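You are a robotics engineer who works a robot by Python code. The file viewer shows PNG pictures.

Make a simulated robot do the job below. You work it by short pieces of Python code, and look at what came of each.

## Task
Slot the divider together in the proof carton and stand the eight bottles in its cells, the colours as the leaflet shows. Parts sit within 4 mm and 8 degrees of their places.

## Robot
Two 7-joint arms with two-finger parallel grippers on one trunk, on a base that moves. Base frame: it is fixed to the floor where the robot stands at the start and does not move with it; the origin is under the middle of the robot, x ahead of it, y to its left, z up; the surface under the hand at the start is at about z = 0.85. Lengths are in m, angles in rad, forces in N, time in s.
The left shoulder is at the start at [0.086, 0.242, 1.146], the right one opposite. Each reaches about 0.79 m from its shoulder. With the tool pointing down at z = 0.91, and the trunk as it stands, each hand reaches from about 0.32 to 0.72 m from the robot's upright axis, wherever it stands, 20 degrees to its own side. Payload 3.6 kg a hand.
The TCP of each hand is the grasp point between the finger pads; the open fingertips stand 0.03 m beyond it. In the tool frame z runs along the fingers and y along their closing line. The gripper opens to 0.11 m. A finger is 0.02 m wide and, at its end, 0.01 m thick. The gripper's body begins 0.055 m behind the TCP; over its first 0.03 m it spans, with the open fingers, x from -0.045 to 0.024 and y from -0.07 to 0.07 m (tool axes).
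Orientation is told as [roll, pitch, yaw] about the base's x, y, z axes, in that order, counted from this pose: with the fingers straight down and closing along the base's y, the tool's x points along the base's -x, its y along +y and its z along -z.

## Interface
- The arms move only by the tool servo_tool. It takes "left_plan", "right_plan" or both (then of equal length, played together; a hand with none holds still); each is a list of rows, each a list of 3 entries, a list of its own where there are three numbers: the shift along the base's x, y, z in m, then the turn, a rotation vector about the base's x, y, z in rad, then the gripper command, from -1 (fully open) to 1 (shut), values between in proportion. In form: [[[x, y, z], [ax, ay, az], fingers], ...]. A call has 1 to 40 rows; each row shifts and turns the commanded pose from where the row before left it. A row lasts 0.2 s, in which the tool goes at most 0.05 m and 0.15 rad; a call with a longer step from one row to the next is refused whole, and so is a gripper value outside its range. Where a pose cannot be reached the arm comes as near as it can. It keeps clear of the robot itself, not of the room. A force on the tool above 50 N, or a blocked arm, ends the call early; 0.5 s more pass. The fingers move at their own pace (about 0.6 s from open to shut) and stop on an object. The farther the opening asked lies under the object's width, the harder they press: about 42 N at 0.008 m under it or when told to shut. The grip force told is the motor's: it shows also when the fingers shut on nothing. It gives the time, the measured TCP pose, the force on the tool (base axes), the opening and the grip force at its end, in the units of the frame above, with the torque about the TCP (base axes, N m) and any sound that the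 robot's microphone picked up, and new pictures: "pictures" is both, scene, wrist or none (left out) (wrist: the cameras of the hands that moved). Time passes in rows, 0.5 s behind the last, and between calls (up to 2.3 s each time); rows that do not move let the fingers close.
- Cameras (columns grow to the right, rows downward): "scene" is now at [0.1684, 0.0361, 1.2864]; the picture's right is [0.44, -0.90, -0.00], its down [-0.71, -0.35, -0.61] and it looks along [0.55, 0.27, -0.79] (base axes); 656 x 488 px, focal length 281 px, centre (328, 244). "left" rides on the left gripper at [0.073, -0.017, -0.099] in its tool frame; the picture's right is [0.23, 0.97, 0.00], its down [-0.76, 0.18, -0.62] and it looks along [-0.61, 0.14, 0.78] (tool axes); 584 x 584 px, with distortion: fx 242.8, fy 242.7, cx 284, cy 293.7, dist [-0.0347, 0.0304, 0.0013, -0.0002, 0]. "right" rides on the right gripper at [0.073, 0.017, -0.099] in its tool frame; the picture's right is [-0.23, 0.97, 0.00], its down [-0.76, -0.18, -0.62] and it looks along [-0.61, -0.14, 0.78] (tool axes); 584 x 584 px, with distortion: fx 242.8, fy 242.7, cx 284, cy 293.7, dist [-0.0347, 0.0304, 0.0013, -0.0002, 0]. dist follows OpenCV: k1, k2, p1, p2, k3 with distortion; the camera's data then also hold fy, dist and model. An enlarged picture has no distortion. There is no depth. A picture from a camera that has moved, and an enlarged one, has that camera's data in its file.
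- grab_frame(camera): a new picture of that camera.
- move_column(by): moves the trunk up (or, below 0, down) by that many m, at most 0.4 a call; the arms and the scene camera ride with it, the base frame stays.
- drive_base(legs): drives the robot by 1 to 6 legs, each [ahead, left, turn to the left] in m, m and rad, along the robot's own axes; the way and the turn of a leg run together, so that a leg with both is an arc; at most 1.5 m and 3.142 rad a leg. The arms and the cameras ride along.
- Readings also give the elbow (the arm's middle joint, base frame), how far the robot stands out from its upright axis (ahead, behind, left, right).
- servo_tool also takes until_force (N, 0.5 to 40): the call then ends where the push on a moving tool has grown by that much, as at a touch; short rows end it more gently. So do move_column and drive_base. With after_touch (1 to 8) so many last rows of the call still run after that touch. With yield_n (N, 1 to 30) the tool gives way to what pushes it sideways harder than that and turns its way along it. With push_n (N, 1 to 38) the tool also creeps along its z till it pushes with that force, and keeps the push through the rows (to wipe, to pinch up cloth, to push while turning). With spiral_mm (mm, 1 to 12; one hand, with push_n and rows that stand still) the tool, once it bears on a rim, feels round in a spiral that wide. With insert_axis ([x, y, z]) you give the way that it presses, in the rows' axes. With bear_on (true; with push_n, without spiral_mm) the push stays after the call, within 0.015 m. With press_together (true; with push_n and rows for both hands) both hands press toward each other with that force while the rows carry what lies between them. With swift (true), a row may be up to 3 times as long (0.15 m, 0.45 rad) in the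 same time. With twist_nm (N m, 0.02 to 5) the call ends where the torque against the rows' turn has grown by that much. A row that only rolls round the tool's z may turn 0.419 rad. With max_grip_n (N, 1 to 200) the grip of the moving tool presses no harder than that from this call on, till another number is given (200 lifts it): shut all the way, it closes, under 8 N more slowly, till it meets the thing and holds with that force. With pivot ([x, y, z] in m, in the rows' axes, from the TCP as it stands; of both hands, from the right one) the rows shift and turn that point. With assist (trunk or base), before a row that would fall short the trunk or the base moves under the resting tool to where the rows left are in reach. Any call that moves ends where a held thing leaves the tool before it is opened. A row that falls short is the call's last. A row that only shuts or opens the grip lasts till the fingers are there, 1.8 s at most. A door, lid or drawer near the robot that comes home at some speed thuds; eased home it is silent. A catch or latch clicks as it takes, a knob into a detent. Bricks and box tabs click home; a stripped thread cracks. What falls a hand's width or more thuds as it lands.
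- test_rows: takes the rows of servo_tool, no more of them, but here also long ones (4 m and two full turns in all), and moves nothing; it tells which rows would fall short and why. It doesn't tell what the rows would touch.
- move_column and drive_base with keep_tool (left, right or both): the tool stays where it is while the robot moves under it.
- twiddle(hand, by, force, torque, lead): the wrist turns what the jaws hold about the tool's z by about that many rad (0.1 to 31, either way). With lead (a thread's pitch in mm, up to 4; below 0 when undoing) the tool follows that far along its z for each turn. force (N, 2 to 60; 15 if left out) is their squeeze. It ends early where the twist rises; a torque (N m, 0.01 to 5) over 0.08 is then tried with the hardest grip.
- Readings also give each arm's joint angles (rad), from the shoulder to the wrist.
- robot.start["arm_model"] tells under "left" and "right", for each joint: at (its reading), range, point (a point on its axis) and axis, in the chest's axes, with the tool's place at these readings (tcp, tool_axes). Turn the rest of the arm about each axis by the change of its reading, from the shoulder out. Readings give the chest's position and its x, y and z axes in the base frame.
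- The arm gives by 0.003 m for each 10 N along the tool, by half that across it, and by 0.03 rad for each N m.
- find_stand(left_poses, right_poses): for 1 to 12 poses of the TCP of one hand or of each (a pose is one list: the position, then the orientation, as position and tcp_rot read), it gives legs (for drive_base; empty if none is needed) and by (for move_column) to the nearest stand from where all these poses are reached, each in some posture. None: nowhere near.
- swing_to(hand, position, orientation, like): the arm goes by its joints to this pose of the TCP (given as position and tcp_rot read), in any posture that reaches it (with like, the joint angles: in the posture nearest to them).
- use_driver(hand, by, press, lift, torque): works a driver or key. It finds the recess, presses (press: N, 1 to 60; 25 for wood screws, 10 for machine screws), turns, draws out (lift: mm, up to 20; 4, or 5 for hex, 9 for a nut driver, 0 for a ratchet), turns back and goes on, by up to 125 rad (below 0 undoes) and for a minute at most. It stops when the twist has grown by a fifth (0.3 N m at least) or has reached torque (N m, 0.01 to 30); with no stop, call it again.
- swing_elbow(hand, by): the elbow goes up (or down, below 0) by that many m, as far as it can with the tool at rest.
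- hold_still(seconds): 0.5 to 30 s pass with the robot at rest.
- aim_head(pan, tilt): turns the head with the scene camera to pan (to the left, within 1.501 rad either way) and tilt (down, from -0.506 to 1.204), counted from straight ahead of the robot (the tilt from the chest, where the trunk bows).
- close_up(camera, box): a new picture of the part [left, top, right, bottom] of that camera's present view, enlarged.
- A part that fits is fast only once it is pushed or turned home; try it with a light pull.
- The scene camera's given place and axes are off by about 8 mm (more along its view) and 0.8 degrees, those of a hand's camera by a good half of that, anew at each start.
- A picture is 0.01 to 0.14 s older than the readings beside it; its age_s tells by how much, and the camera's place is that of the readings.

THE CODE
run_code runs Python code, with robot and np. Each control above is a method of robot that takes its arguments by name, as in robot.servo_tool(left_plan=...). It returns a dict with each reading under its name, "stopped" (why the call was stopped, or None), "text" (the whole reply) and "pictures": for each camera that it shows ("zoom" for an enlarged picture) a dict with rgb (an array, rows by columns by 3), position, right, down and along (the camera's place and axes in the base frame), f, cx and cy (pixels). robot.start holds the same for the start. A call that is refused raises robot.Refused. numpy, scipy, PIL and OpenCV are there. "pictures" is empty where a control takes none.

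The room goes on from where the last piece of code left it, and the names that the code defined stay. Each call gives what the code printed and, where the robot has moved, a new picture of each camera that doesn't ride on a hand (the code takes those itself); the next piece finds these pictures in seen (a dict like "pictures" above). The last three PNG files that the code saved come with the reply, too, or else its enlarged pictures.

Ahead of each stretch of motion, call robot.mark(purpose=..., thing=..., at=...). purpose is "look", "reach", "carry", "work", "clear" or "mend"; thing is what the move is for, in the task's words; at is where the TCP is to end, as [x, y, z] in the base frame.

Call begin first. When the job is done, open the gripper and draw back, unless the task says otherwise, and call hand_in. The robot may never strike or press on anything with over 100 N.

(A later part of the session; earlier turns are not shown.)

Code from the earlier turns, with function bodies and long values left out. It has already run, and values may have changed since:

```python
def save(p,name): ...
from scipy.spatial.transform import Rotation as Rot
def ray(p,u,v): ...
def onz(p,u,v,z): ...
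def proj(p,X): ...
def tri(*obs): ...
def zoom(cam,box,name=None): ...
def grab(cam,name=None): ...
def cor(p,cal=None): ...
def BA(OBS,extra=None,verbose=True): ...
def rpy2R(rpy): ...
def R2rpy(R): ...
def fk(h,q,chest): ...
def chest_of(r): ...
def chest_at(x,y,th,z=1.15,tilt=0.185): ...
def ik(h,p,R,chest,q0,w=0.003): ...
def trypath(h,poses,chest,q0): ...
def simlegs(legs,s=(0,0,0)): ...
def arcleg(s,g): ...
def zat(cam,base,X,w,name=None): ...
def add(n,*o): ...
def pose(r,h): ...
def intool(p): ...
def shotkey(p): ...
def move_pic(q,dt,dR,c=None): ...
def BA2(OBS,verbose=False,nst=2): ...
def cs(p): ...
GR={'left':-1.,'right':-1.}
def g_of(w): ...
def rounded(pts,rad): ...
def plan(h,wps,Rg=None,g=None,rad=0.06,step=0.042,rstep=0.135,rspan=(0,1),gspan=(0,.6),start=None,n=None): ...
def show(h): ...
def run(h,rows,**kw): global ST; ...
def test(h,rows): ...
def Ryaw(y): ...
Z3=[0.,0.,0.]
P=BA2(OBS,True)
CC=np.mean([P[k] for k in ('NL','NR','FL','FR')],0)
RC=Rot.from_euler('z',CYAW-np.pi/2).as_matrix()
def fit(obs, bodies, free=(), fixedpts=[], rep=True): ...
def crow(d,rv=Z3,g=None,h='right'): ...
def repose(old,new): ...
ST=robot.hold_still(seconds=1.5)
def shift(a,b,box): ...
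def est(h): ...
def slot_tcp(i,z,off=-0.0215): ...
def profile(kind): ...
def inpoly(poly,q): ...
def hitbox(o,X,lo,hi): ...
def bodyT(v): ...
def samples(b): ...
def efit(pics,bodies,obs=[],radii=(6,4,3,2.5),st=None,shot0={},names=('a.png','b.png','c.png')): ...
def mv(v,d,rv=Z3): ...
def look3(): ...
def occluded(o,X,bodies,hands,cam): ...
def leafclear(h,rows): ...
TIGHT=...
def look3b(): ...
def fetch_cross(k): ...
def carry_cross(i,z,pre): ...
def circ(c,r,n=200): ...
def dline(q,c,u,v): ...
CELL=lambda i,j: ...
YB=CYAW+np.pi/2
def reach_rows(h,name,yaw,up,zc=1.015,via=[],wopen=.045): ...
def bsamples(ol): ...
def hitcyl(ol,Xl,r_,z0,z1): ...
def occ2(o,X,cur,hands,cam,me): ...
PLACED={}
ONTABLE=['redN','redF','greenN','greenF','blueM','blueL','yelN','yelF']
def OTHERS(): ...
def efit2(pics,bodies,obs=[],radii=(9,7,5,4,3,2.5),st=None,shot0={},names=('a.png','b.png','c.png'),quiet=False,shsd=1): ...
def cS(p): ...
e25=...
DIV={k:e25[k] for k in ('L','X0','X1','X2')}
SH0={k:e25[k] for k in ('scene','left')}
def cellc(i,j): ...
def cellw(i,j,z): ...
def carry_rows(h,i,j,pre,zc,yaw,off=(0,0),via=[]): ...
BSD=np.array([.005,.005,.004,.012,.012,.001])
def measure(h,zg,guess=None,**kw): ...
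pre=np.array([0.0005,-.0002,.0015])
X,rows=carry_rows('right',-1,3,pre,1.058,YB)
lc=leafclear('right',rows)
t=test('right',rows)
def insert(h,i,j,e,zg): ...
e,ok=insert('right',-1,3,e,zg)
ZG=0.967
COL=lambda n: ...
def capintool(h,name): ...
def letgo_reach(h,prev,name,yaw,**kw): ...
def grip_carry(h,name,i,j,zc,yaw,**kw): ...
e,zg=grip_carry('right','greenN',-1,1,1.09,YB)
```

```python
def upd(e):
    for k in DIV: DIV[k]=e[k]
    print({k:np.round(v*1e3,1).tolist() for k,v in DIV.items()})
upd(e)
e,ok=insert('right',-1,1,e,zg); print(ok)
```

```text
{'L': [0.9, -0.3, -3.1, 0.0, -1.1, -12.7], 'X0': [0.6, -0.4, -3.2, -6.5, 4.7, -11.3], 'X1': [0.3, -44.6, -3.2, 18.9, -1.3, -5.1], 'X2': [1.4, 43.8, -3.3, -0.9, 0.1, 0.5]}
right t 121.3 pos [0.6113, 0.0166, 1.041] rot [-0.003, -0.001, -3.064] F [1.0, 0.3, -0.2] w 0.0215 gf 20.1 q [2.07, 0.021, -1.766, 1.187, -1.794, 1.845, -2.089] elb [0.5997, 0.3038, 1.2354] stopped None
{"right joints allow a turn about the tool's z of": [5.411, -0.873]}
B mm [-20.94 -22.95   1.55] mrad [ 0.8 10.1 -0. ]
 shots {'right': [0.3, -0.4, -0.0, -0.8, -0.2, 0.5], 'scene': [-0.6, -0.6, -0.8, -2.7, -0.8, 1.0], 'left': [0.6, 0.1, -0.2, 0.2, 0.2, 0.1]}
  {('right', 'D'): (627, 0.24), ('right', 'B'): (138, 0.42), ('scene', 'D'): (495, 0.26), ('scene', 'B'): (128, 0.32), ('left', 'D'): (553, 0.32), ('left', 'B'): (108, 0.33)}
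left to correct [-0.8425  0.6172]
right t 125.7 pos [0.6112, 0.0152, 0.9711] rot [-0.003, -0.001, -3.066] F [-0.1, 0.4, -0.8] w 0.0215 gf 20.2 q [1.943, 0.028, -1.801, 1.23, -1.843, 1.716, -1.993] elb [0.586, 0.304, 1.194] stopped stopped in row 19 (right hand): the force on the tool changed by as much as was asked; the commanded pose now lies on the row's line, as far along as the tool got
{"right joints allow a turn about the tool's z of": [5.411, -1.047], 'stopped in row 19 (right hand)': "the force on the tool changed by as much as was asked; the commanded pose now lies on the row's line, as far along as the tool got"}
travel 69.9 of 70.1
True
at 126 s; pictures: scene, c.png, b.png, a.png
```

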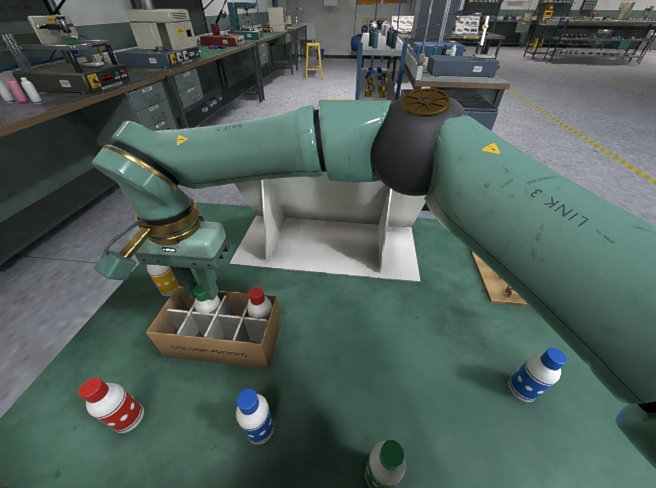

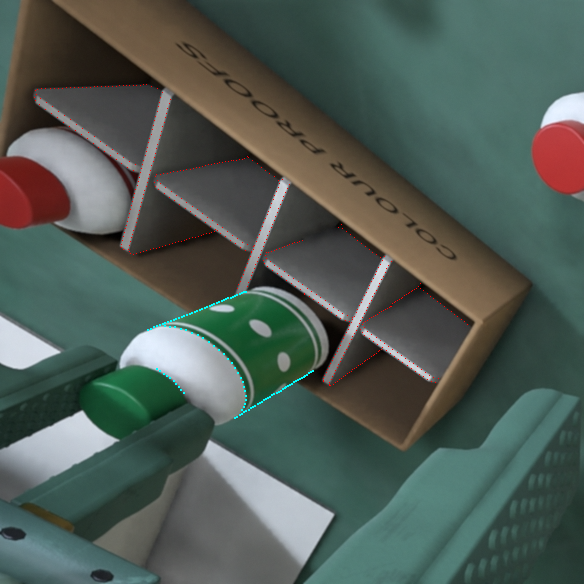

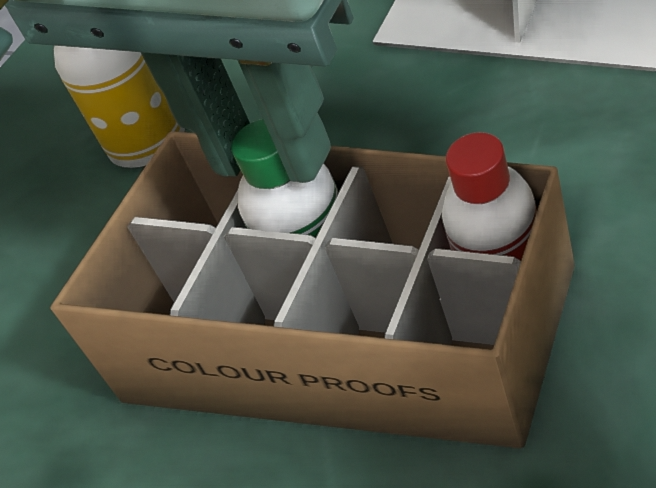

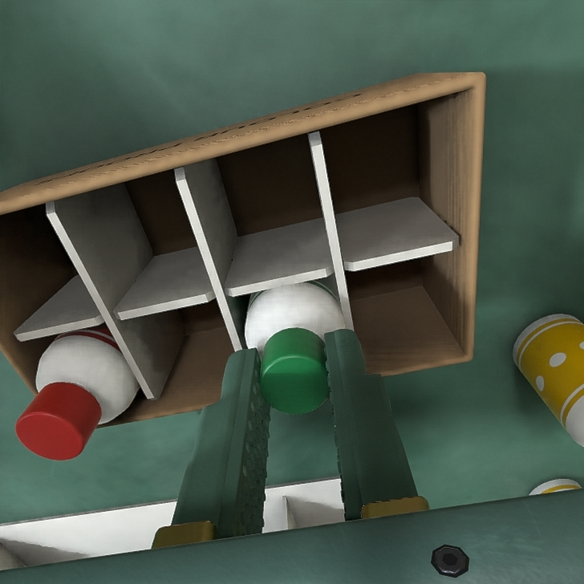

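```python
PLACED[(-1,1)]='green'
DSDV={'L':np.array([.0004,.0004,.0002,.001,.004,.005]),**{k:np.array([.0004,.0006,.0002,.012,.002,.012]) for k in ('X0','X1','X2')}}
def measure(h,zg,guess=None,**kw):
    t_,R_=est(h); Bw=t_+R_@[0,0,zg-.851]; g=np.r_[RC.T@(Bw-CC),0,0,0] if guess is None else guess
    o='left' if h=='right' else 'right'; S=grab('scene'); pics=[zoom(h,[150,90,420,360]),zat('scene',S,(Bw+[0,0,.03])*.6+CC*.4,150)]
    O=grab(o); u,v=proj(cor(O),Bw)[0]
    if 0<u<584 and 0<v<300 and (Bw-O['position'])@O['along']>0: pics.append(zat(o,O,(Bw+CC)/2,200))
    return efit2(pics,{**{k:(v,DSDV[k]) for k,v in DIV.items()},'B':(g,BSD)},shot0={k:v for k,v in SH0.items() if k!=h},quiet=True,**kw)
letgo_reach('right','green bottle','blueM',YB)
e,zg=grip_carry('right','blueM',-1,0,1.088,YB); upd(e); print(cellc(-1,0))
```

```text
10 rows: every row is in reach
right t 126.2 pos [0.6117, 0.0158, 0.9704] rot [-0.003, -0.001, -3.066] F [-0.4, -0.1, 0.3] w 0.0336 gf 0.1 q [1.941, 0.026, -1.801, 1.23, -1.843, 1.716, -1.991] elb [0.5887, 0.3024, 1.1954] stopped None
{'left_mean force': [0.06, -0.09, -0.09], 'right_mean force': [0.1, -0.01, -0.02], "right joints allow a turn about the tool's z of": [5.411, -1.047]}
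right t 128.8 pos [0.7527, 0.1501, 0.9646] rot [0.001, 0.003, -3.065] F [0.6, -0.3, -0.6] w 0.0398 gf 0.0 q [1.953, 0.236, -1.703, 2.11, -1.957, 1.677, -1.29] elb [0.5566, 0.3604, 1.2021] stopped None
{"right joints allow a turn about the tool's z of": [4.887, -1.745]}
B mm [127.72  99.5  -72.75] mrad [-0.1 -0.   0. ]
 shots {'right': [0.0, 0.0, 0.0, 0.0, 0.0, -0.0]}
  {('right', 'B'): (165, 0.45)}
cap from TCP [ -1.7  -0.4 -19.5]
12 rows: every row is in reach
right t 130.4 pos [0.7514, 0.1506, 0.9678] rot [-0.001, -0.001, -3.064] F [-0.5, 0.1, 2.1] w 0.0216 gf 20.5 q [1.962, 0.239, -1.702, 2.108, -1.951, 1.681, -1.297] elb [0.5562, 0.3582, 1.2028] stopped None
{"right joints allow a turn about the tool's z of": [4.887, -1.745]}
right t 133.2 pos [0.6124, -0.0255, 1.0464] rot [0.003, -0.003, -3.074] F [0.3, 0.5, -0.1] w 0.0218 gf 20.4 q [2.072, -0.157, -1.813, 0.888, -1.751, 1.876, -2.22] elb [0.6342, 0.265, 1.2318] stopped None
{"right joints allow a turn about the tool's z of": [5.585, -0.698]}
B mm [-23.47 -66.26   6.46] mrad [-7.6  1.4  0. ]
 shots {'right': [-0.8, -0.8, 1.4, 1.6, 0.0, 0.7], 'scene': [0.2, -1.1, -0.2, -1.0, 0.6, 0.2], 'left': [0.2, 0.3, -0.2, -0.4, -0.3, -0.3]}
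  {('right', 'D'): (544, 0.23), ('right', 'B'): (134, 0.28), ('scene', 'D'): (476, 0.25), ('scene', 'B'): (125, 0.49), ('left', 'D'): (516, 0.28), ('left', 'B'): (94, 0.27)}
cell [-22.1555 -66.3497]
{'L': [0.8, -0.3, -3.1, -0.3, -0.4, -12.2], 'X0': [0.8, -0.5, -3.2, 14.3, 3.4, -10.4], 'X1': [0.3, -44.1, -3.2, -1.1, -0.6, 17.0], 'X2': [1.4, 43.8, -3.4, -0.3, 0.4, -0.2]}
[-0.0222 -0.0663]
at 133 s; pictures: scene, a.png, b.png, c.png
```

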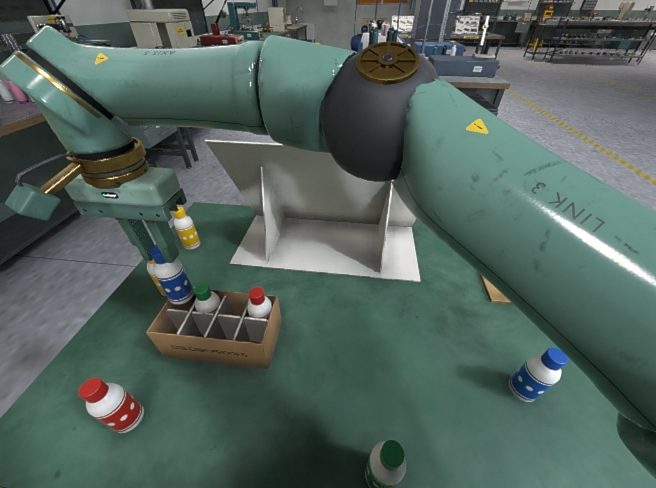

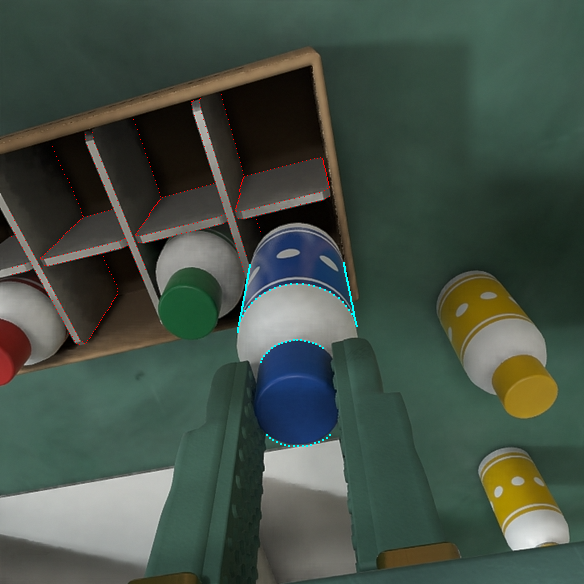

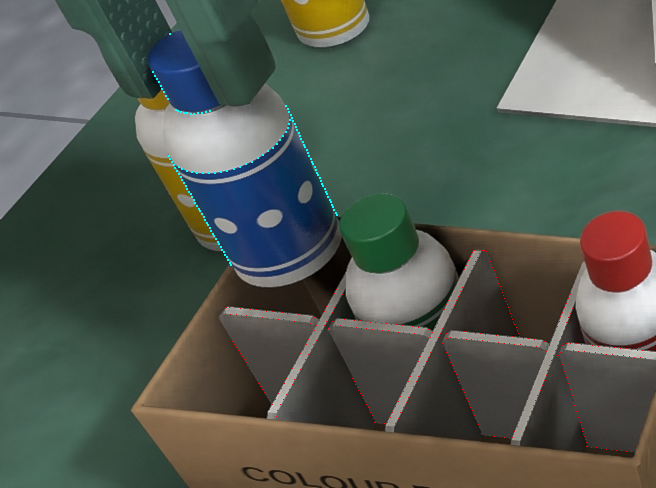

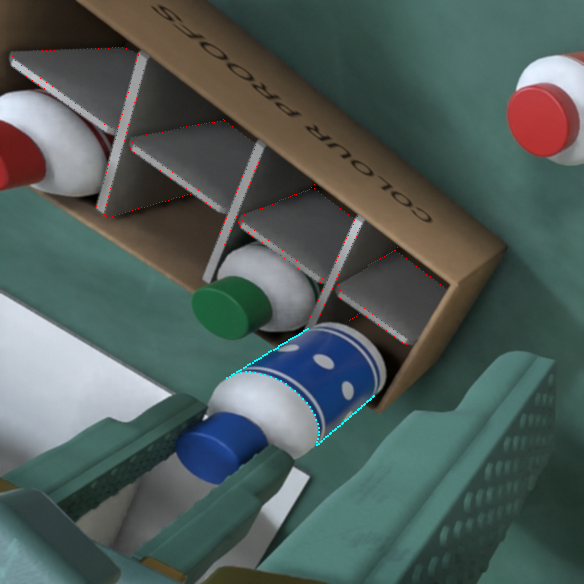

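```python
def insert(h,i,j,e,zg):
    v=e['B']; dd=(cellc(i,j)-v[:2])*1e3
    if np.abs(dd).max()>.7:
        dz=-(v[2]*1e3-1.5); c=np.sign(dd)*np.maximum(np.abs(dd)-.7,np.abs(dd)*.4)
        run(h,[crow([c[0],c[1],dz*.55],h=h),crow([0,0,dz*.45],h=h)])
        e=measure(h,zg,guess=mv(v,[*dd,dz]),radii=(7,5,4,3,2.5)); v=e['B']; dd=(cellc(i,j)-v[:2])*1e3
    print('left to correct',dd)
    if np.abs(dd).max()>2.2: return e,False
    D=v[2]*1e3+68.6; lean=-np.cross(v[3:],[0,0,1])[:2]*30; k=np.where(np.abs(dd)>.5,.6,0)
    n=int(np.ceil((D-12)/4.9))
    rows=[crow([k[0]*dd[0],k[1]*dd[1],-1.5 if v[2]<.003 else -3],h=h),crow([0,0,-3.5 if v[2]<.003 else -3],h=h),crow([0,0,-4 if v[2]<.003 else -3],h=h)]+[crow([lean[0]/n,lean[1]/n,-(D-12)/n],h=h) for _ in range(n)]+[crow([0,0,-1.8],h=h) for _ in range(4)]
    z0=ST[h+'_position'][2]; run(h,rows,until_force=4); tr=(z0-ST[h+'_position'][2])*1e3; print('travel',round(tr,1),'of',round(D,1))
    S=grab('scene'); zat('scene',S,[.631,.045,.915],170,'b.png'); zoom(h,[120,60,450,390],'a.png')
    return e,abs(tr-D)<3
e,ok=insert('right',-1,0,e,zg); print(ok)
```

```text
right t 134.1 pos [0.6123, -0.0243, 1.0418] rot [0.003, -0.003, -3.074] F [0.1, 0.4, 0.1] w 0.0218 gf 20.1 q [2.061, -0.159, -1.813, 0.895, -1.752, 1.866, -2.21] elb [0.6312, 0.2657, 1.2281] stopped None
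{"right joints allow a turn about the tool's z of": [5.411, -0.698]}
B mm [-22.86 -66.66   0.79] mrad [-8.9  2.   0. ]
 shots {'right': [1.1, -0.7, 0.5, 0.2, -1.6, -0.6], 'scene': [-0.1, -0.8, -0.3, -1.4, 0.3, 0.6], 'left': [0.4, 0.2, -0.1, 0.1, 0.1, 0.1]}
  {('right', 'D'): (534, 0.24), ('right', 'B'): (148, 0.25), ('scene', 'D'): (495, 0.25), ('scene', 'B'): (126, 0.47), ('left', 'D'): (504, 0.27), ('left', 'B'): (97, 0.27)}
left to correct [0.6954 0.3412]
right t 138.3 pos [0.613, -0.0266, 0.9716] rot [0.003, -0.003, -3.074] F [0.2, -0.2, -1.2] w 0.0218 gf 20.2 q [1.937, -0.143, -1.838, 0.955, -1.789, 1.73, -2.101] elb [0.6223, 0.2656, 1.1904] stopped stopped in row 19 (right hand): the force on the tool changed by as much as was asked; the commanded pose now lies on the row's line, as far along as the tool got
{"right joints allow a turn about the tool's z of": [5.236, -0.873], 'stopped in row 19 (right hand)': "the force on the tool changed by as much as was asked; the commanded pose now lies on the row's line, as far along as the tool got"}
travel 70.2 of 69.4
True
at 138 s; pictures: scene, c.png, b.png, a.png
```

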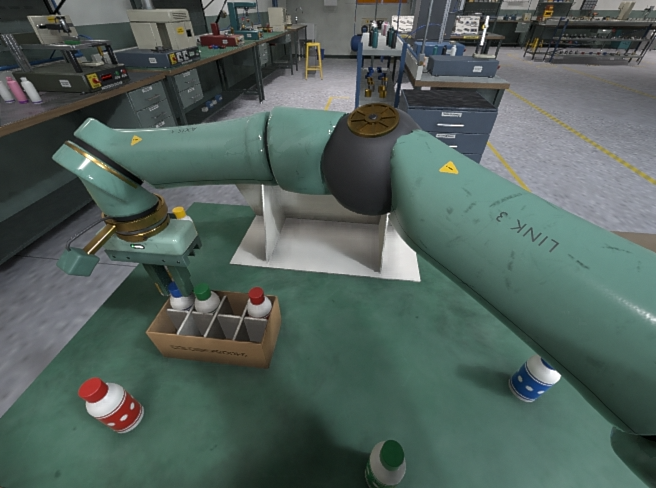

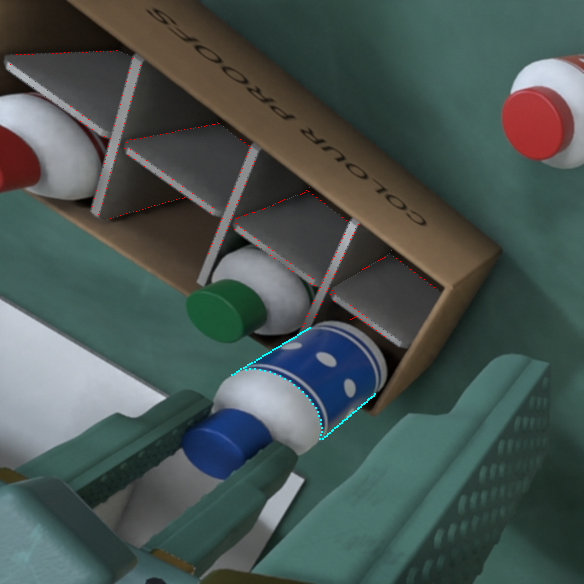

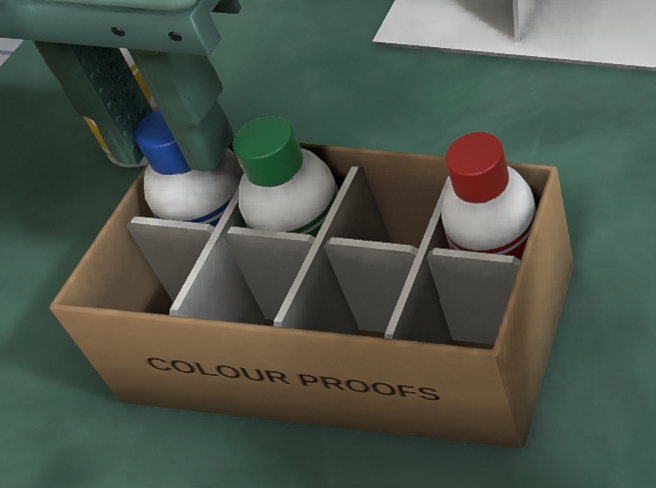

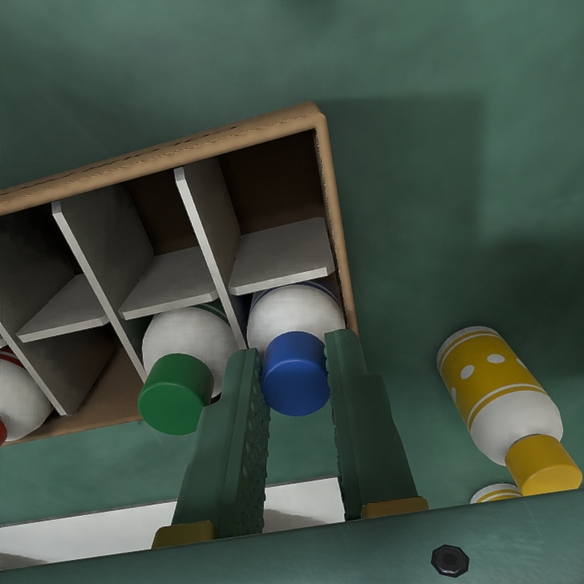

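```python
PLACED[(-1,0)]='blue'; upd(e)
p0,R0_=est('right'); GR_=GR['right']; GR['right']=g_of(.036)
rr=[[[0,0,.014],Z3,g_of(.036)]]+plan('right',[[p0[0],p0[1],1.025],[0.60,0.33,1.04]],Ryaw(YB+.4),g_of(.045),rad=.035,rspan=(.15,1),gspan=(.15,.6),start=(p0+[0,0,.014],R0_)); GR['right']=GR_
G=np.array([*P['yelF'][:2],ZG]); YL=YB-.2
ll=plan('left',[[G[0]+.01,G[1],1.03],G+[0,0,.008]],Ryaw(YL),g_of(.048),rad=[(.08,.035)],rspan=(0,.8),gspan=(0,.7))+[[[0,0,-.008],Z3,g_of(.042)]]
ll=[[Z3,Z3,-1.0]]*4+ll
while len(rr)<len(ll): rr.append([Z3,Z3,rr[-1][2]])
while len(ll)<len(rr): ll.insert(0,[Z3,Z3,-1.0])
t=robot.test_rows(left_plan=ll,right_plan=rr); print(t['text'],len(ll),leafclear('left',ll),leafclear('right',rr))
print(np.round(np.c_[est('left')[0]+np.cumsum([r_[0] for r_ in ll],0),p0+np.cumsum([r_[0] for r_ in rr],0)],3))
if 'every row' in t['text'] and 'short' not in t['text']:
    robot.mark(purpose='clear',thing='blue bottle',at=[0.60,0.33,1.04]); run('right',[[Z3,Z3,g_of(.034)]])
    robot.mark(purpose='reach',thing='yellow bottle',at=G.tolist())
    ST=robot.servo_tool(left_plan=ll,right_plan=rr); GR.update(left=ll[-1][2],right=rr[-1][2]); show('left'); show('right')
    ONTABLE.remove('yelF'); c,e_=capintool('left','yelF')
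```

```text
{'L': [0.8, -0.2, -3.1, -0.4, -0.8, -12.0], 'X0': [0.7, -0.4, -3.2, 13.7, 2.4, -9.8], 'X1': [0.2, -44.0, -3.2, -2.3, -0.1, 18.4], 'X2': [1.3, 43.9, -3.3, -1.1, 0.5, 0.0]}
every row is in reach 15 0.096 0.139
[[ 0.819 -0.14   1.165  0.614 -0.026  0.986]
 [ 0.819 -0.14   1.165  0.614 -0.025  1.   ]
 [ 0.819 -0.14   1.165  0.613 -0.006  1.024]
 [ 0.819 -0.14   1.165  0.611  0.035  1.028]
 [ 0.807 -0.139  1.159  0.61   0.077  1.029]
 [ 0.778 -0.137  1.144  0.608  0.118  1.031]
 [ 0.741 -0.134  1.125  0.607  0.16   1.033]
 [ 0.704 -0.131  1.106  0.605  0.201  1.035]
 [ 0.667 -0.128  1.087  0.603  0.243  1.036]
 [ 0.629 -0.125  1.068  0.602  0.284  1.038]
 [ 0.593 -0.122  1.047  0.601  0.316  1.039]
 [ 0.562 -0.119  1.019  0.6    0.33   1.04 ]
 [ 0.55  -0.119  0.989  0.6    0.33   1.04 ]
 [ 0.547 -0.119  0.976  0.6    0.33   1.04 ]
 [ 0.547 -0.119  0.968  0.6    0.33   1.04 ]]
right t 138.8 pos [0.6123, -0.0261, 0.9718] rot [0.003, -0.003, -3.073] F [0.1, 0.1, 0.8] w 0.0336 gf 0.1 q [1.936, -0.145, -1.838, 0.948, -1.789, 1.73, -2.107] elb [0.626, 0.2631, 1.1889] stopped None
{'left_mean force': [0.04, 0.12, 0.12], 'right_mean force': [-0.15, -0.41, 0.04], "right joints allow a turn about the tool's z of": [5.236, -0.873]}
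left t 142.8 pos [0.5475, -0.1194, 0.9678] rot [0.006, 0.0, 3.014] F [0.1, -0.3, -0.5] w 0.0419 gf 0.0 q [1.815, 0.056, -1.684, 0.604, 2.293, -1.888, 0.435] elb [0.835, -0.0756, 1.1578] stopped None
right t 142.8 pos [0.6003, 0.3303, 1.0384] rot [-0.002, 0.004, -2.663] F [0.2, 0.1, 0.7] w 0.0446 gf 0.1 q [2.334, 1.047, -1.895, 2.316, -1.822, 1.843, -2.405] elb [0.5636, 0.6162, 1.2335] stopped None
B mm [ -95.08 -153.71  -72.6 ] mrad [ 0.1 -0.1  0. ]
 shots {'left': [0.0, 0.0, 0.0, -0.0, 0.0, -0.0]}
  {('left', 'B'): (166, 0.23)}
cap from TCP [ -0.1   0.3 -22.5]
at 143 s; pictures: scene, c.png
```

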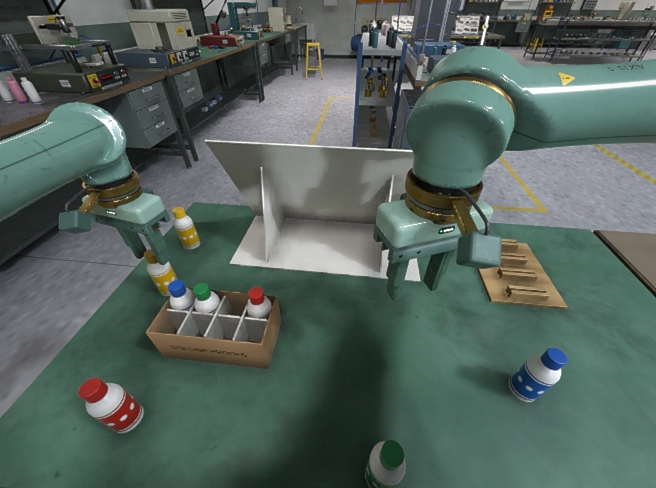

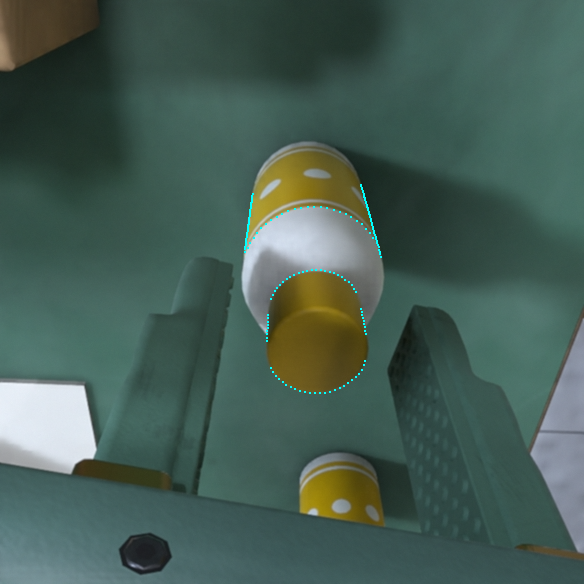

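```python
h='left'; p0,R0_=est(h); X=cellw(-1,2,p0[2]+.0786)
rows=plan(h,[p0+[.001,0,.03],[0.572,-0.108,1.092],[X[0],X[1],1.092],X],Ryaw(YL),1.0,rad=[.015,.03,(.02,.015)],start=(p0,R0_),gspan=(0,1e-6),step=.038)
print(np.round(p0+np.cumsum([r_[0] for r_ in rows],0),3)); t=test(h,rows)
if 'every row' in t['text']:
    run(h,[[Z3,Z3,1.0]],max_grip_n=20); zg=est(h)[0][2]; assert .019<ST[h+'_width']<.025
    robot.mark(purpose='carry',thing='yellow bottle',at=cellw(-1,2,.971).tolist()); run(h,rows)
    SH0.pop('left',None)
    e=measure(h,zg); print('cell',cellc(-1,2)*1e3)
```

```text
[[ 0.548 -0.119  0.98 ]
 [ 0.551 -0.118  1.008]
 [ 0.56  -0.114  1.042]
 [ 0.568 -0.108  1.076]
 [ 0.578 -0.08   1.092]
 [ 0.585 -0.045  1.092]
 [ 0.593 -0.01   1.092]
 [ 0.6    0.025  1.092]
 [ 0.607  0.059  1.086]
 [ 0.608  0.061  1.058]
 [ 0.608  0.061  1.047]]
11 rows: every row is in reach
left t 144.5 pos [0.5459, -0.1181, 0.9665] rot [0.004, 0.003, 3.013] F [0.1, -0.7, -0.9] w 0.0217 gf 20.5 q [1.813, 0.051, -1.682, 0.593, 2.295, -1.894, 0.435] elb [0.8342, -0.0773, 1.1585] stopped None
{'left_mean force': [0.06, -0.02, 0.01], 'right_mean force': [-0.06, -0.09, -0.36], "left joints allow a turn about the tool's z of": [3.491, -2.793]}
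left t 147.2 pos [0.6076, 0.0599, 1.0475] rot [-0.004, -0.002, 3.016] F [-0.6, -0.7, -0.5] w 0.0217 gf 19.7 q [2.066, 0.129, -1.703, 1.37, 2.487, -1.871, 1.1] elb [0.859, -0.0896, 1.2362] stopped None
{"left joints allow a turn about the tool's z of": [4.712, -2.269]}
B mm [-21.49  20.05   8.43] mrad [-1.1  2.   0. ]
 shots {'left': [-0.5, -0.3, -1.1, 0.9, -1.0, -0.9], 'scene': [-0.1, -0.9, -0.4, -0.8, 0.7, 0.1], 'right': [-0.8, 0.4, 1.1, -1.0, -1.3, 0.4]}
  {('left', 'D'): (646, 0.35), ('left', 'B'): (130, 0.29), ('scene', 'D'): (408, 0.27), ('scene', 'B'): (126, 0.24), ('right', 'D'): (138, 0.26), ('right', 'B'): (32, 0.26)}
cell [-21.4743  21.8715]
at 147 s; pictures: scene, a.png, b.png, c.png
```

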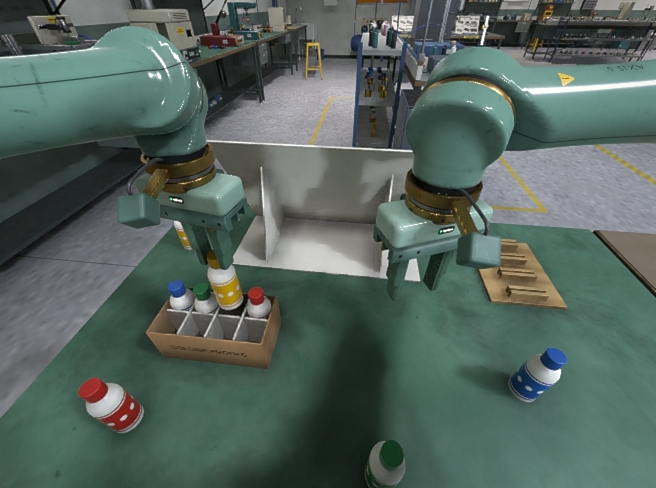

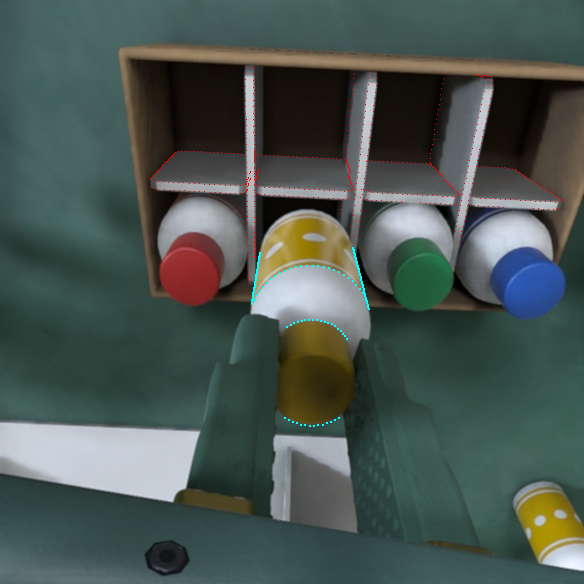

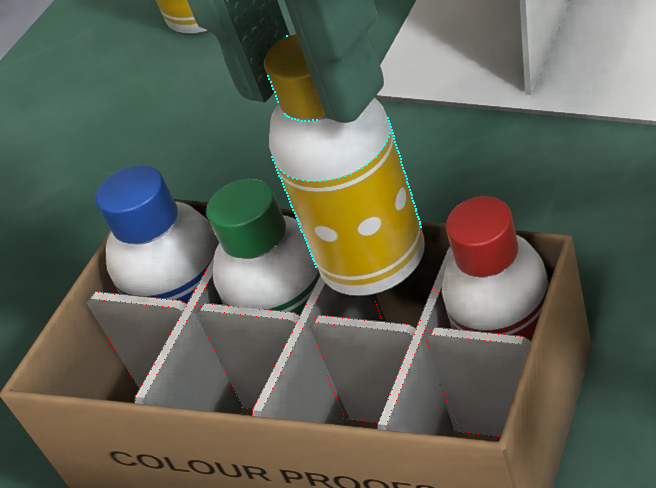

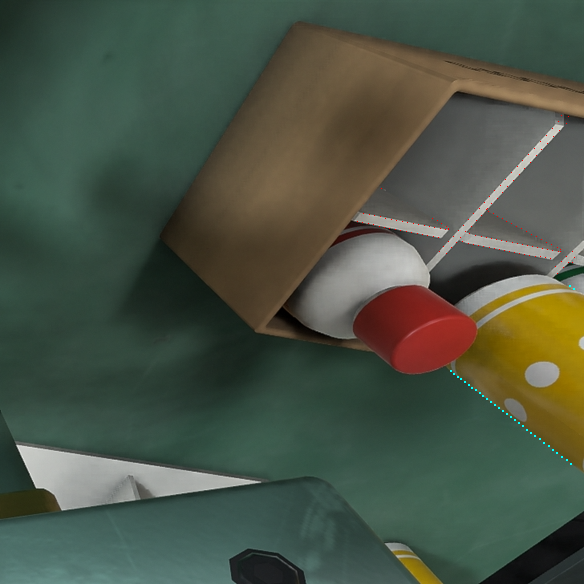

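```python
upd(e); SH0.update(scene=e['scene'],right=e['right'])
e,ok=insert('left',-1,2,e,zg); print(ok)
```

```text
{'L': [0.5, -0.0, -3.2, -0.8, -0.9, -10.9], 'X0': [0.9, -0.4, -3.2, -15.2, 3.2, -10.0], 'X1': [0.4, -43.9, -3.1, 1.1, 1.8, 15.1], 'X2': [1.5, 43.8, -3.3, 57.9, 0.6, -0.8]}
left t 147.9 pos [0.6077, 0.0605, 1.0416] rot [-0.004, -0.002, 3.016] F [-0.5, -0.1, 0.2] w 0.0217 gf 19.8 q [2.054, 0.126, -1.707, 1.374, 2.471, -1.859, 1.101] elb [0.8552, -0.0891, 1.2311] stopped None
{"left joints allow a turn about the tool's z of": [4.712, -2.269]}
B mm [-22.46  22.22   1.85] mrad [-1.2  5.1  0. ]
 shots {'left': [-0.6, -0.5, -0.1, -0.2, 0.5, -1.8], 'scene': [-0.1, -1.0, -0.2, 0.3, 1.9, 1.1], 'right': [-1.2, 0.6, 1.2, -0.7, -0.4, 1.3]}
  {('left', 'D'): (624, 0.28), ('left', 'B'): (135, 0.31), ('scene', 'D'): (418, 0.27), ('scene', 'B'): (131, 0.23), ('right', 'D'): (137, 0.3), ('right', 'B'): (45, 0.21)}
left to correct [ 0.7994 -0.4269]
left t 152.1 pos [0.6079, 0.0627, 0.9698] rot [-0.004, -0.002, 3.016] F [0.4, 0.1, 0.2] w 0.0217 gf 20.6 q [1.92, 0.129, -1.742, 1.414, 2.293, -1.742, 1.082] elb [0.8496, -0.0934, 1.1892] stopped stopped in row 18 (left hand): the force on the tool changed by as much as was asked; the commanded pose now lies on the row's line, as far along as the tool got
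{"left joints allow a turn about the tool's z of": [4.712, -2.443], 'stopped in row 18 (left hand)': "the force on the tool changed by as much as was asked; the commanded pose now lies on the row's line, as far along as the tool got"}
travel 71.8 of 70.5
True
at 152 s; pictures: scene, c.png, b.png, a.png
```

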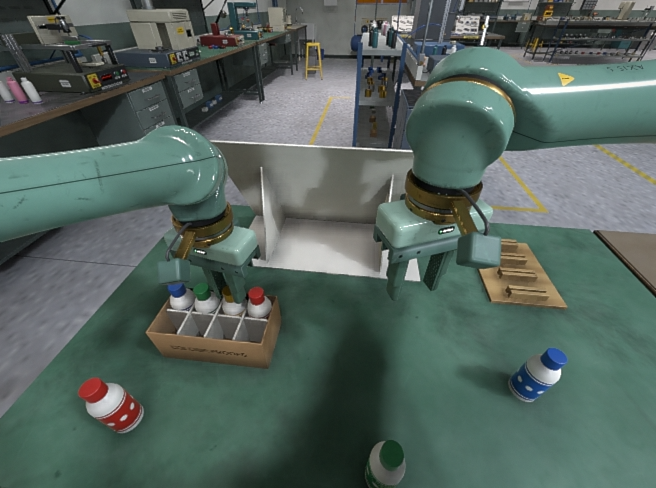

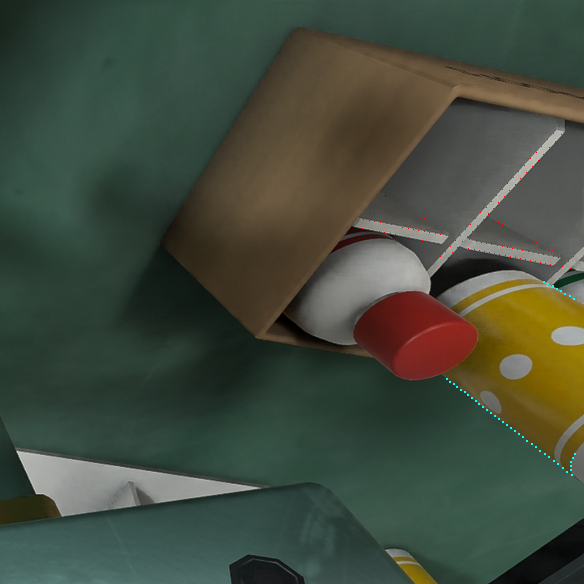

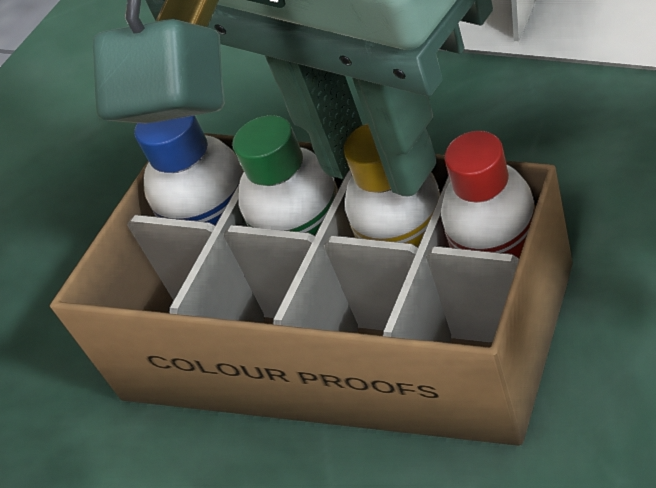

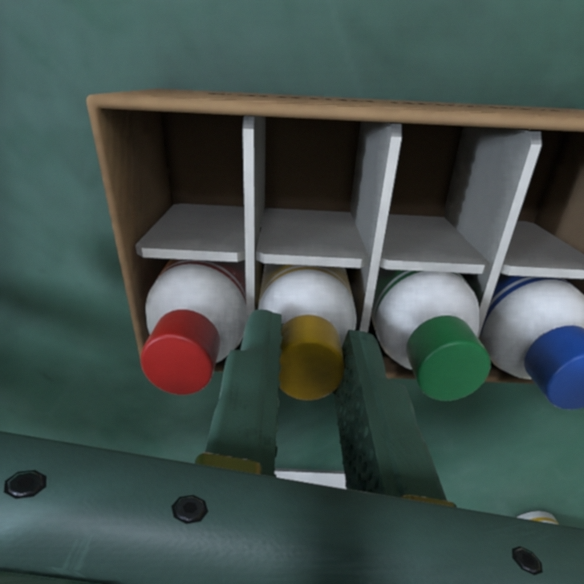

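```python
PLACED[(-1,2)]='yellow'
def upd(e):
    for k in DIV:
        DIV[k]=e[k].copy()
        if k!='L' and abs(DIV[k][3])>.025: DIV[k][3]=0
    print({k:np.round(v*1e3,1).tolist() for k,v in DIV.items()})
upd(e)
letgo_reach('left','yellow bottle','redF',YL)
e,zg=grip_carry('left','redF',1,0,1.06,YL); upd(e); print(cellc(1,0))
```

```text
{'L': [0.1, 0.1, -3.1, -1.2, -0.3, -9.0], 'X0': [0.8, -0.4, -3.3, -19.1, 3.6, -9.2], 'X1': [0.0, -43.9, -3.1, 1.4, 2.7, 16.9], 'X2': [2.8, 43.8, -3.4, 0.0, -1.1, 2.4]}
10 rows: every row is in reach
left t 152.7 pos [0.6077, 0.0626, 0.9702] rot [-0.004, -0.002, 3.016] F [0.2, 0.3, -0.2] w 0.0339 gf 0.0 q [1.92, 0.127, -1.742, 1.414, 2.293, -1.74, 1.084] elb [0.8496, -0.0934, 1.1892] stopped None
{'left_mean force': [0.14, 0.37, -0.18], 'right_mean force': [-0.04, 0.23, -0.27], "left joints allow a turn about the tool's z of": [4.712, -2.443]}
left t 155.3 pos [0.772, -0.0376, 0.9704] rot [0.003, 0.001, 3.013] F [-0.7, -0.6, -0.2] w 0.0398 gf 0.0 q [1.988, 0.744, -1.789, 2.087, 2.218, -1.728, 1.136] elb [1.005, -0.2051, 1.1943] stopped None
{"left joints allow a turn about the tool's z of": [4.887, -2.269]}
B mm [135.1  -89.14 -72.34] mrad [-0.2 -0.2  0. ]
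 shots {'left': [-0.0, 0.0, -0.0, 0.0, 0.0, -0.0]}
  {('left', 'B'): (162, 0.46)}
cap from TCP [  0.2  -0.2 -24.9]
8 rows: every row is in reach
left t 157.2 pos [0.7707, -0.0382, 0.9681] rot [0.001, 0.003, 3.013] F [0.1, 0.0, 0.1] w 0.0217 gf 21.0 q [1.983, 0.742, -1.791, 2.082, 2.217, -1.728, 1.131] elb [1.0029, -0.2056, 1.1945] stopped None
{"left joints allow a turn about the tool's z of": [4.712, -2.269]}
left t 159.2 pos [0.6561, -0.0227, 1.0453] rot [0.001, -0.001, 3.013] F [-0.4, -0.6, 0.8] w 0.0217 gf 20.6 q [2.084, 0.396, -1.738, 1.56, 2.468, -1.866, 1.014] elb [0.915, -0.1503, 1.236] stopped None
{"left joints allow a turn about the tool's z of": [4.712, -2.443]}
B mm [ 21.08 -65.42   5.94] mrad [5.7 5.2 0. ]
 shots {'left': [0.3, -1.0, 1.1, -1.5, -1.0, -0.9], 'scene': [-0.1, -0.6, -0.7, -1.4, 0.1, 1.1]}
  {('left', 'D'): (358, 0.44), ('left', 'B'): (126, 0.48), ('scene', 'D'): (350, 0.26), ('scene', 'B'): (121, 0.27)}
cell [ 21.6727 -65.8783]
{'L': [1.0, 0.0, -3.3, -1.1, -1.8, -11.0], 'X0': [0.9, -0.3, -3.2, 11.4, 3.2, -8.7], 'X1': [0.1, -43.8, -3.1, -5.0, 2.7, 15.3], 'X2': [1.6, 44.3, -3.3, -0.8, 0.1, -11.9]}
[ 0.0221 -0.0659]
at 159 s; pictures: scene, c.png, a.png, b.png
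```

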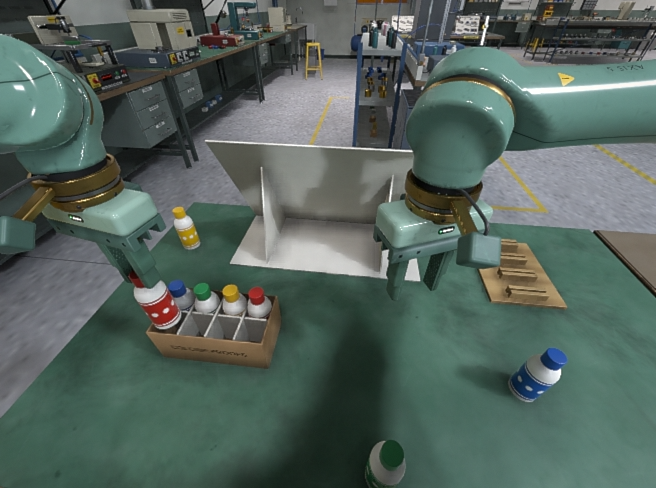

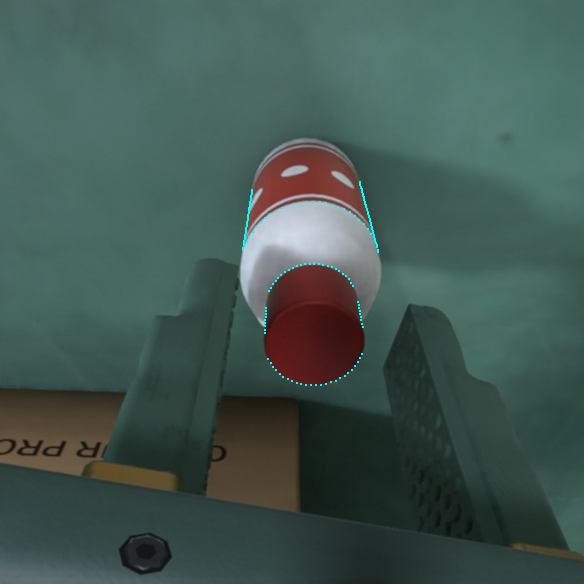

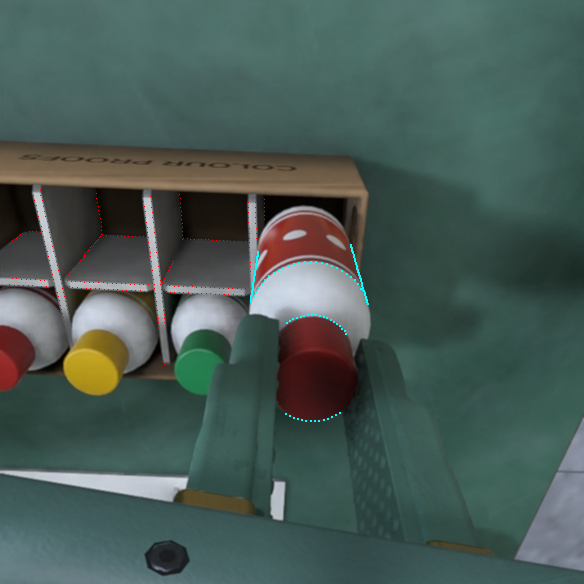

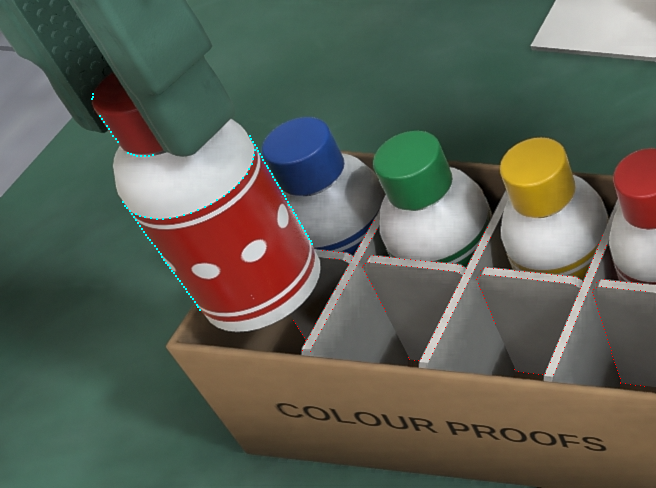

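```python
z=zoom('left',[150,90,420,360]); print('corner in carton frame',RC.T@(onz(cs(z),368.5,190.5,CC[2])-CC)*1e3)
e,ok=insert('left',1,0,e,zg); print(ok)
```

```text
corner in carton frame [ 45.7486 -89.7582   0.    ]
left t 159.8 pos [0.6569, -0.0227, 1.0386] rot [0.001, 0.002, 3.016] F [-0.1, 0.5, -0.2] w 0.0217 gf 20.8 q [2.075, 0.4, -1.74, 1.567, 2.454, -1.857, 1.014] elb [0.9163, -0.1496, 1.2315] stopped None
{"left joints allow a turn about the tool's z of": [4.712, -2.443]}
B mm [ 21.96 -65.69   0.69] mrad [12.2 -0.5  0. ]
 shots {'left': [0.8, 0.2, -0.2, -1.2, -1.1, -1.7], 'scene': [0.1, -0.5, -0.1, -0.6, 0.3, 1.4]}
  {('left', 'D'): (348, 0.47), ('left', 'B'): (121, 0.49), ('scene', 'D'): (359, 0.25), ('scene', 'B'): (119, 0.27)}
left to correct [ 0.0923 -0.1653]
left t 164.0 pos [0.6576, -0.0221, 0.9709] rot [0.001, 0.002, 3.016] F [1.0, -0.3, 1.9] w 0.0217 gf 20.4 q [1.937, 0.412, -1.763, 1.611, 2.271, -1.742, 0.998] elb [0.9104, -0.1592, 1.1944] stopped stopped in row 18 (left hand): the force on the tool changed by as much as was asked; the commanded pose now lies on the row's line, as far along as the tool got
{"left joints allow a turn about the tool's z of": [4.538, -2.618], 'stopped in row 18 (left hand)': "the force on the tool changed by as much as was asked; the commanded pose now lies on the row's line, as far along as the tool got"}
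travel 67.7 of 69.3
True
at 164 s; pictures: scene, b.png, a.png
```

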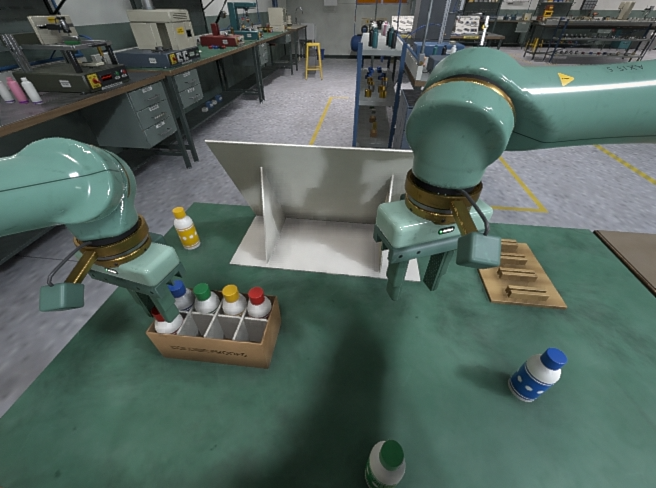

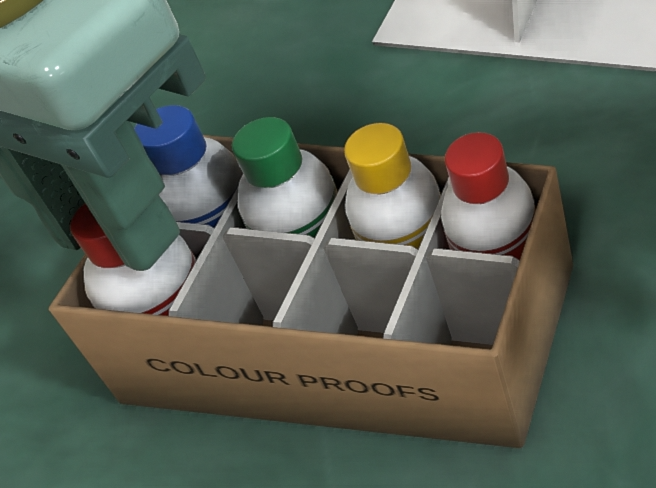

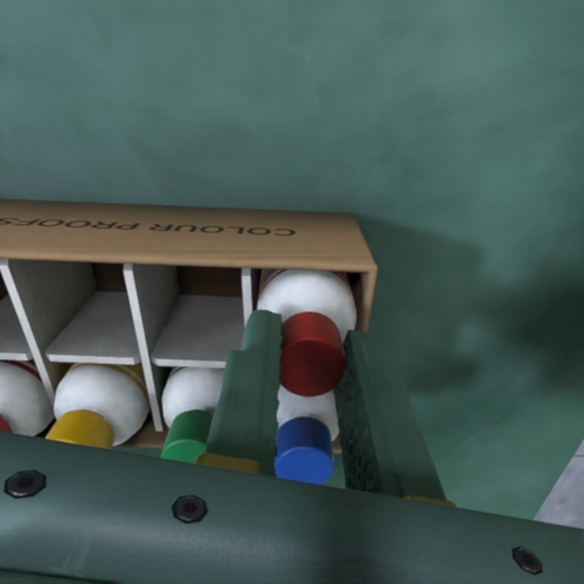

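```python
PLACED[(1,0)]='red'; upd(e)
ch=chest_at(1.08,0.16,2.9); YR=YB-.25
trypath('left',[('keep',[.657,-.022,1.02],YL),('yelN',[*P['yelN'][:2],.968],YL),('up',[*P['yelN'][:2],1.05],YL),('c',cellw(1,1,1.09),YL),('c',cellw(1,1,.97),YL)],ch,ST['left_joint angles'])
trypath('right',[('greenF',[*P['greenF'][:2],.968],YR),('up',[*P['greenF'][:2],1.06],YR),('c',cellw(1,2,1.06),YR),('c',cellw(1,2,.97),YR),('blueL',[*P['blueL'][:2],.968],YR-.4),('c',cellw(1,3,1.05),YR)],ch,ST['right_joint angles'])
s=np.array(ST['robot x, y, heading']); leg=arcleg(s,[1.08,0.16,2.9]); pth=simlegs([leg],s); print(leg)
rel=Rot.from_euler('z',-s[2]).apply(est('right')[0]-[s[0],s[1],0])
for x,y,t_ in pth[9::10]: print(np.round([x,y,t_],3),Rot.from_euler('z',t_).apply(rel)+[x,y,0])
```

```text
{'L': [0.9, 0.1, -3.3, -1.0, -1.9, -9.9], 'X0': [0.9, -0.3, -3.2, 12.9, 2.9, -8.8], 'X1': [0.2, -43.9, -3.2, -2.4, 2.9, 14.3], 'X2': [1.4, 44.4, -3.2, 0.2, 0.1, -11.5]}
left keep 0.0 [ 2.34  1.18 -1.99  2.33  2.4  -1.85  1.79] elbow [ 0.7521 -0.2953  1.216 ]
left yelN 0.0 [ 1.96  0.94 -1.9   1.12  2.31 -1.78  0.82] elbow [ 0.6862 -0.2348  1.1797]
left up 0.0 [ 2.12  0.91 -1.91  1.06  2.45 -2.01  0.91] elbow [ 0.6879 -0.2275  1.2143]
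left c 0.0 [ 2.52  0.98 -1.97  2.2   2.65 -1.87  1.84] elbow [ 0.7374 -0.2565  1.274 ]
left c 0.0 [ 2.21  1.02 -2.03  2.31  2.18 -1.63  1.83] elbow [ 0.7118 -0.2573  1.2161]
right greenF 0.0 [ 2.04  0.48 -1.79  2.3  -1.92  1.6  -1.9 ] elbow [0.8114 0.5963 1.2207]
right up 0.0 [ 2.21  0.5  -1.63  2.23 -1.7   1.75 -2.06] elbow [0.8346 0.5984 1.2714]
right c 0.0066 [ 2.08 -0.38 -1.58  1.13 -1.86  1.91 -2.31] elbow [0.7655 0.3391 1.2363]
right c 0.0048 [ 1.8  -0.38 -1.57  1.19 -2.14  1.9  -2.25] elbow [0.7514 0.3425 1.159 ]
right blueL 0.0 [ 1.83  0.82 -1.64  1.69 -2.12  1.88 -2.53] elbow [0.878  0.6724 1.1629]
right c 0.0 [ 1.98 -0.26 -1.5   1.27 -2.04  2.02 -2.33] elbow [0.752 0.378 1.213]
[-0.008538572811315578, 0.18722915976936927, -0.8281853071795862]
[ 1.06   0.306 -2.721] [0.6253 0.3715 1.0388]
[ 1.074  0.271 -2.886] [0.6561 0.4075 1.0388]
[ 1.082  0.235 -3.052] [0.6924 0.4381 1.0388]
[ 1.084  0.197 -3.218] [0.7333 0.4622 1.0388]
[ 1.08   0.16  -3.383] [0.7775 0.4792 1.0388]
at 164 s; pictures: none, as the robot has not moved
```

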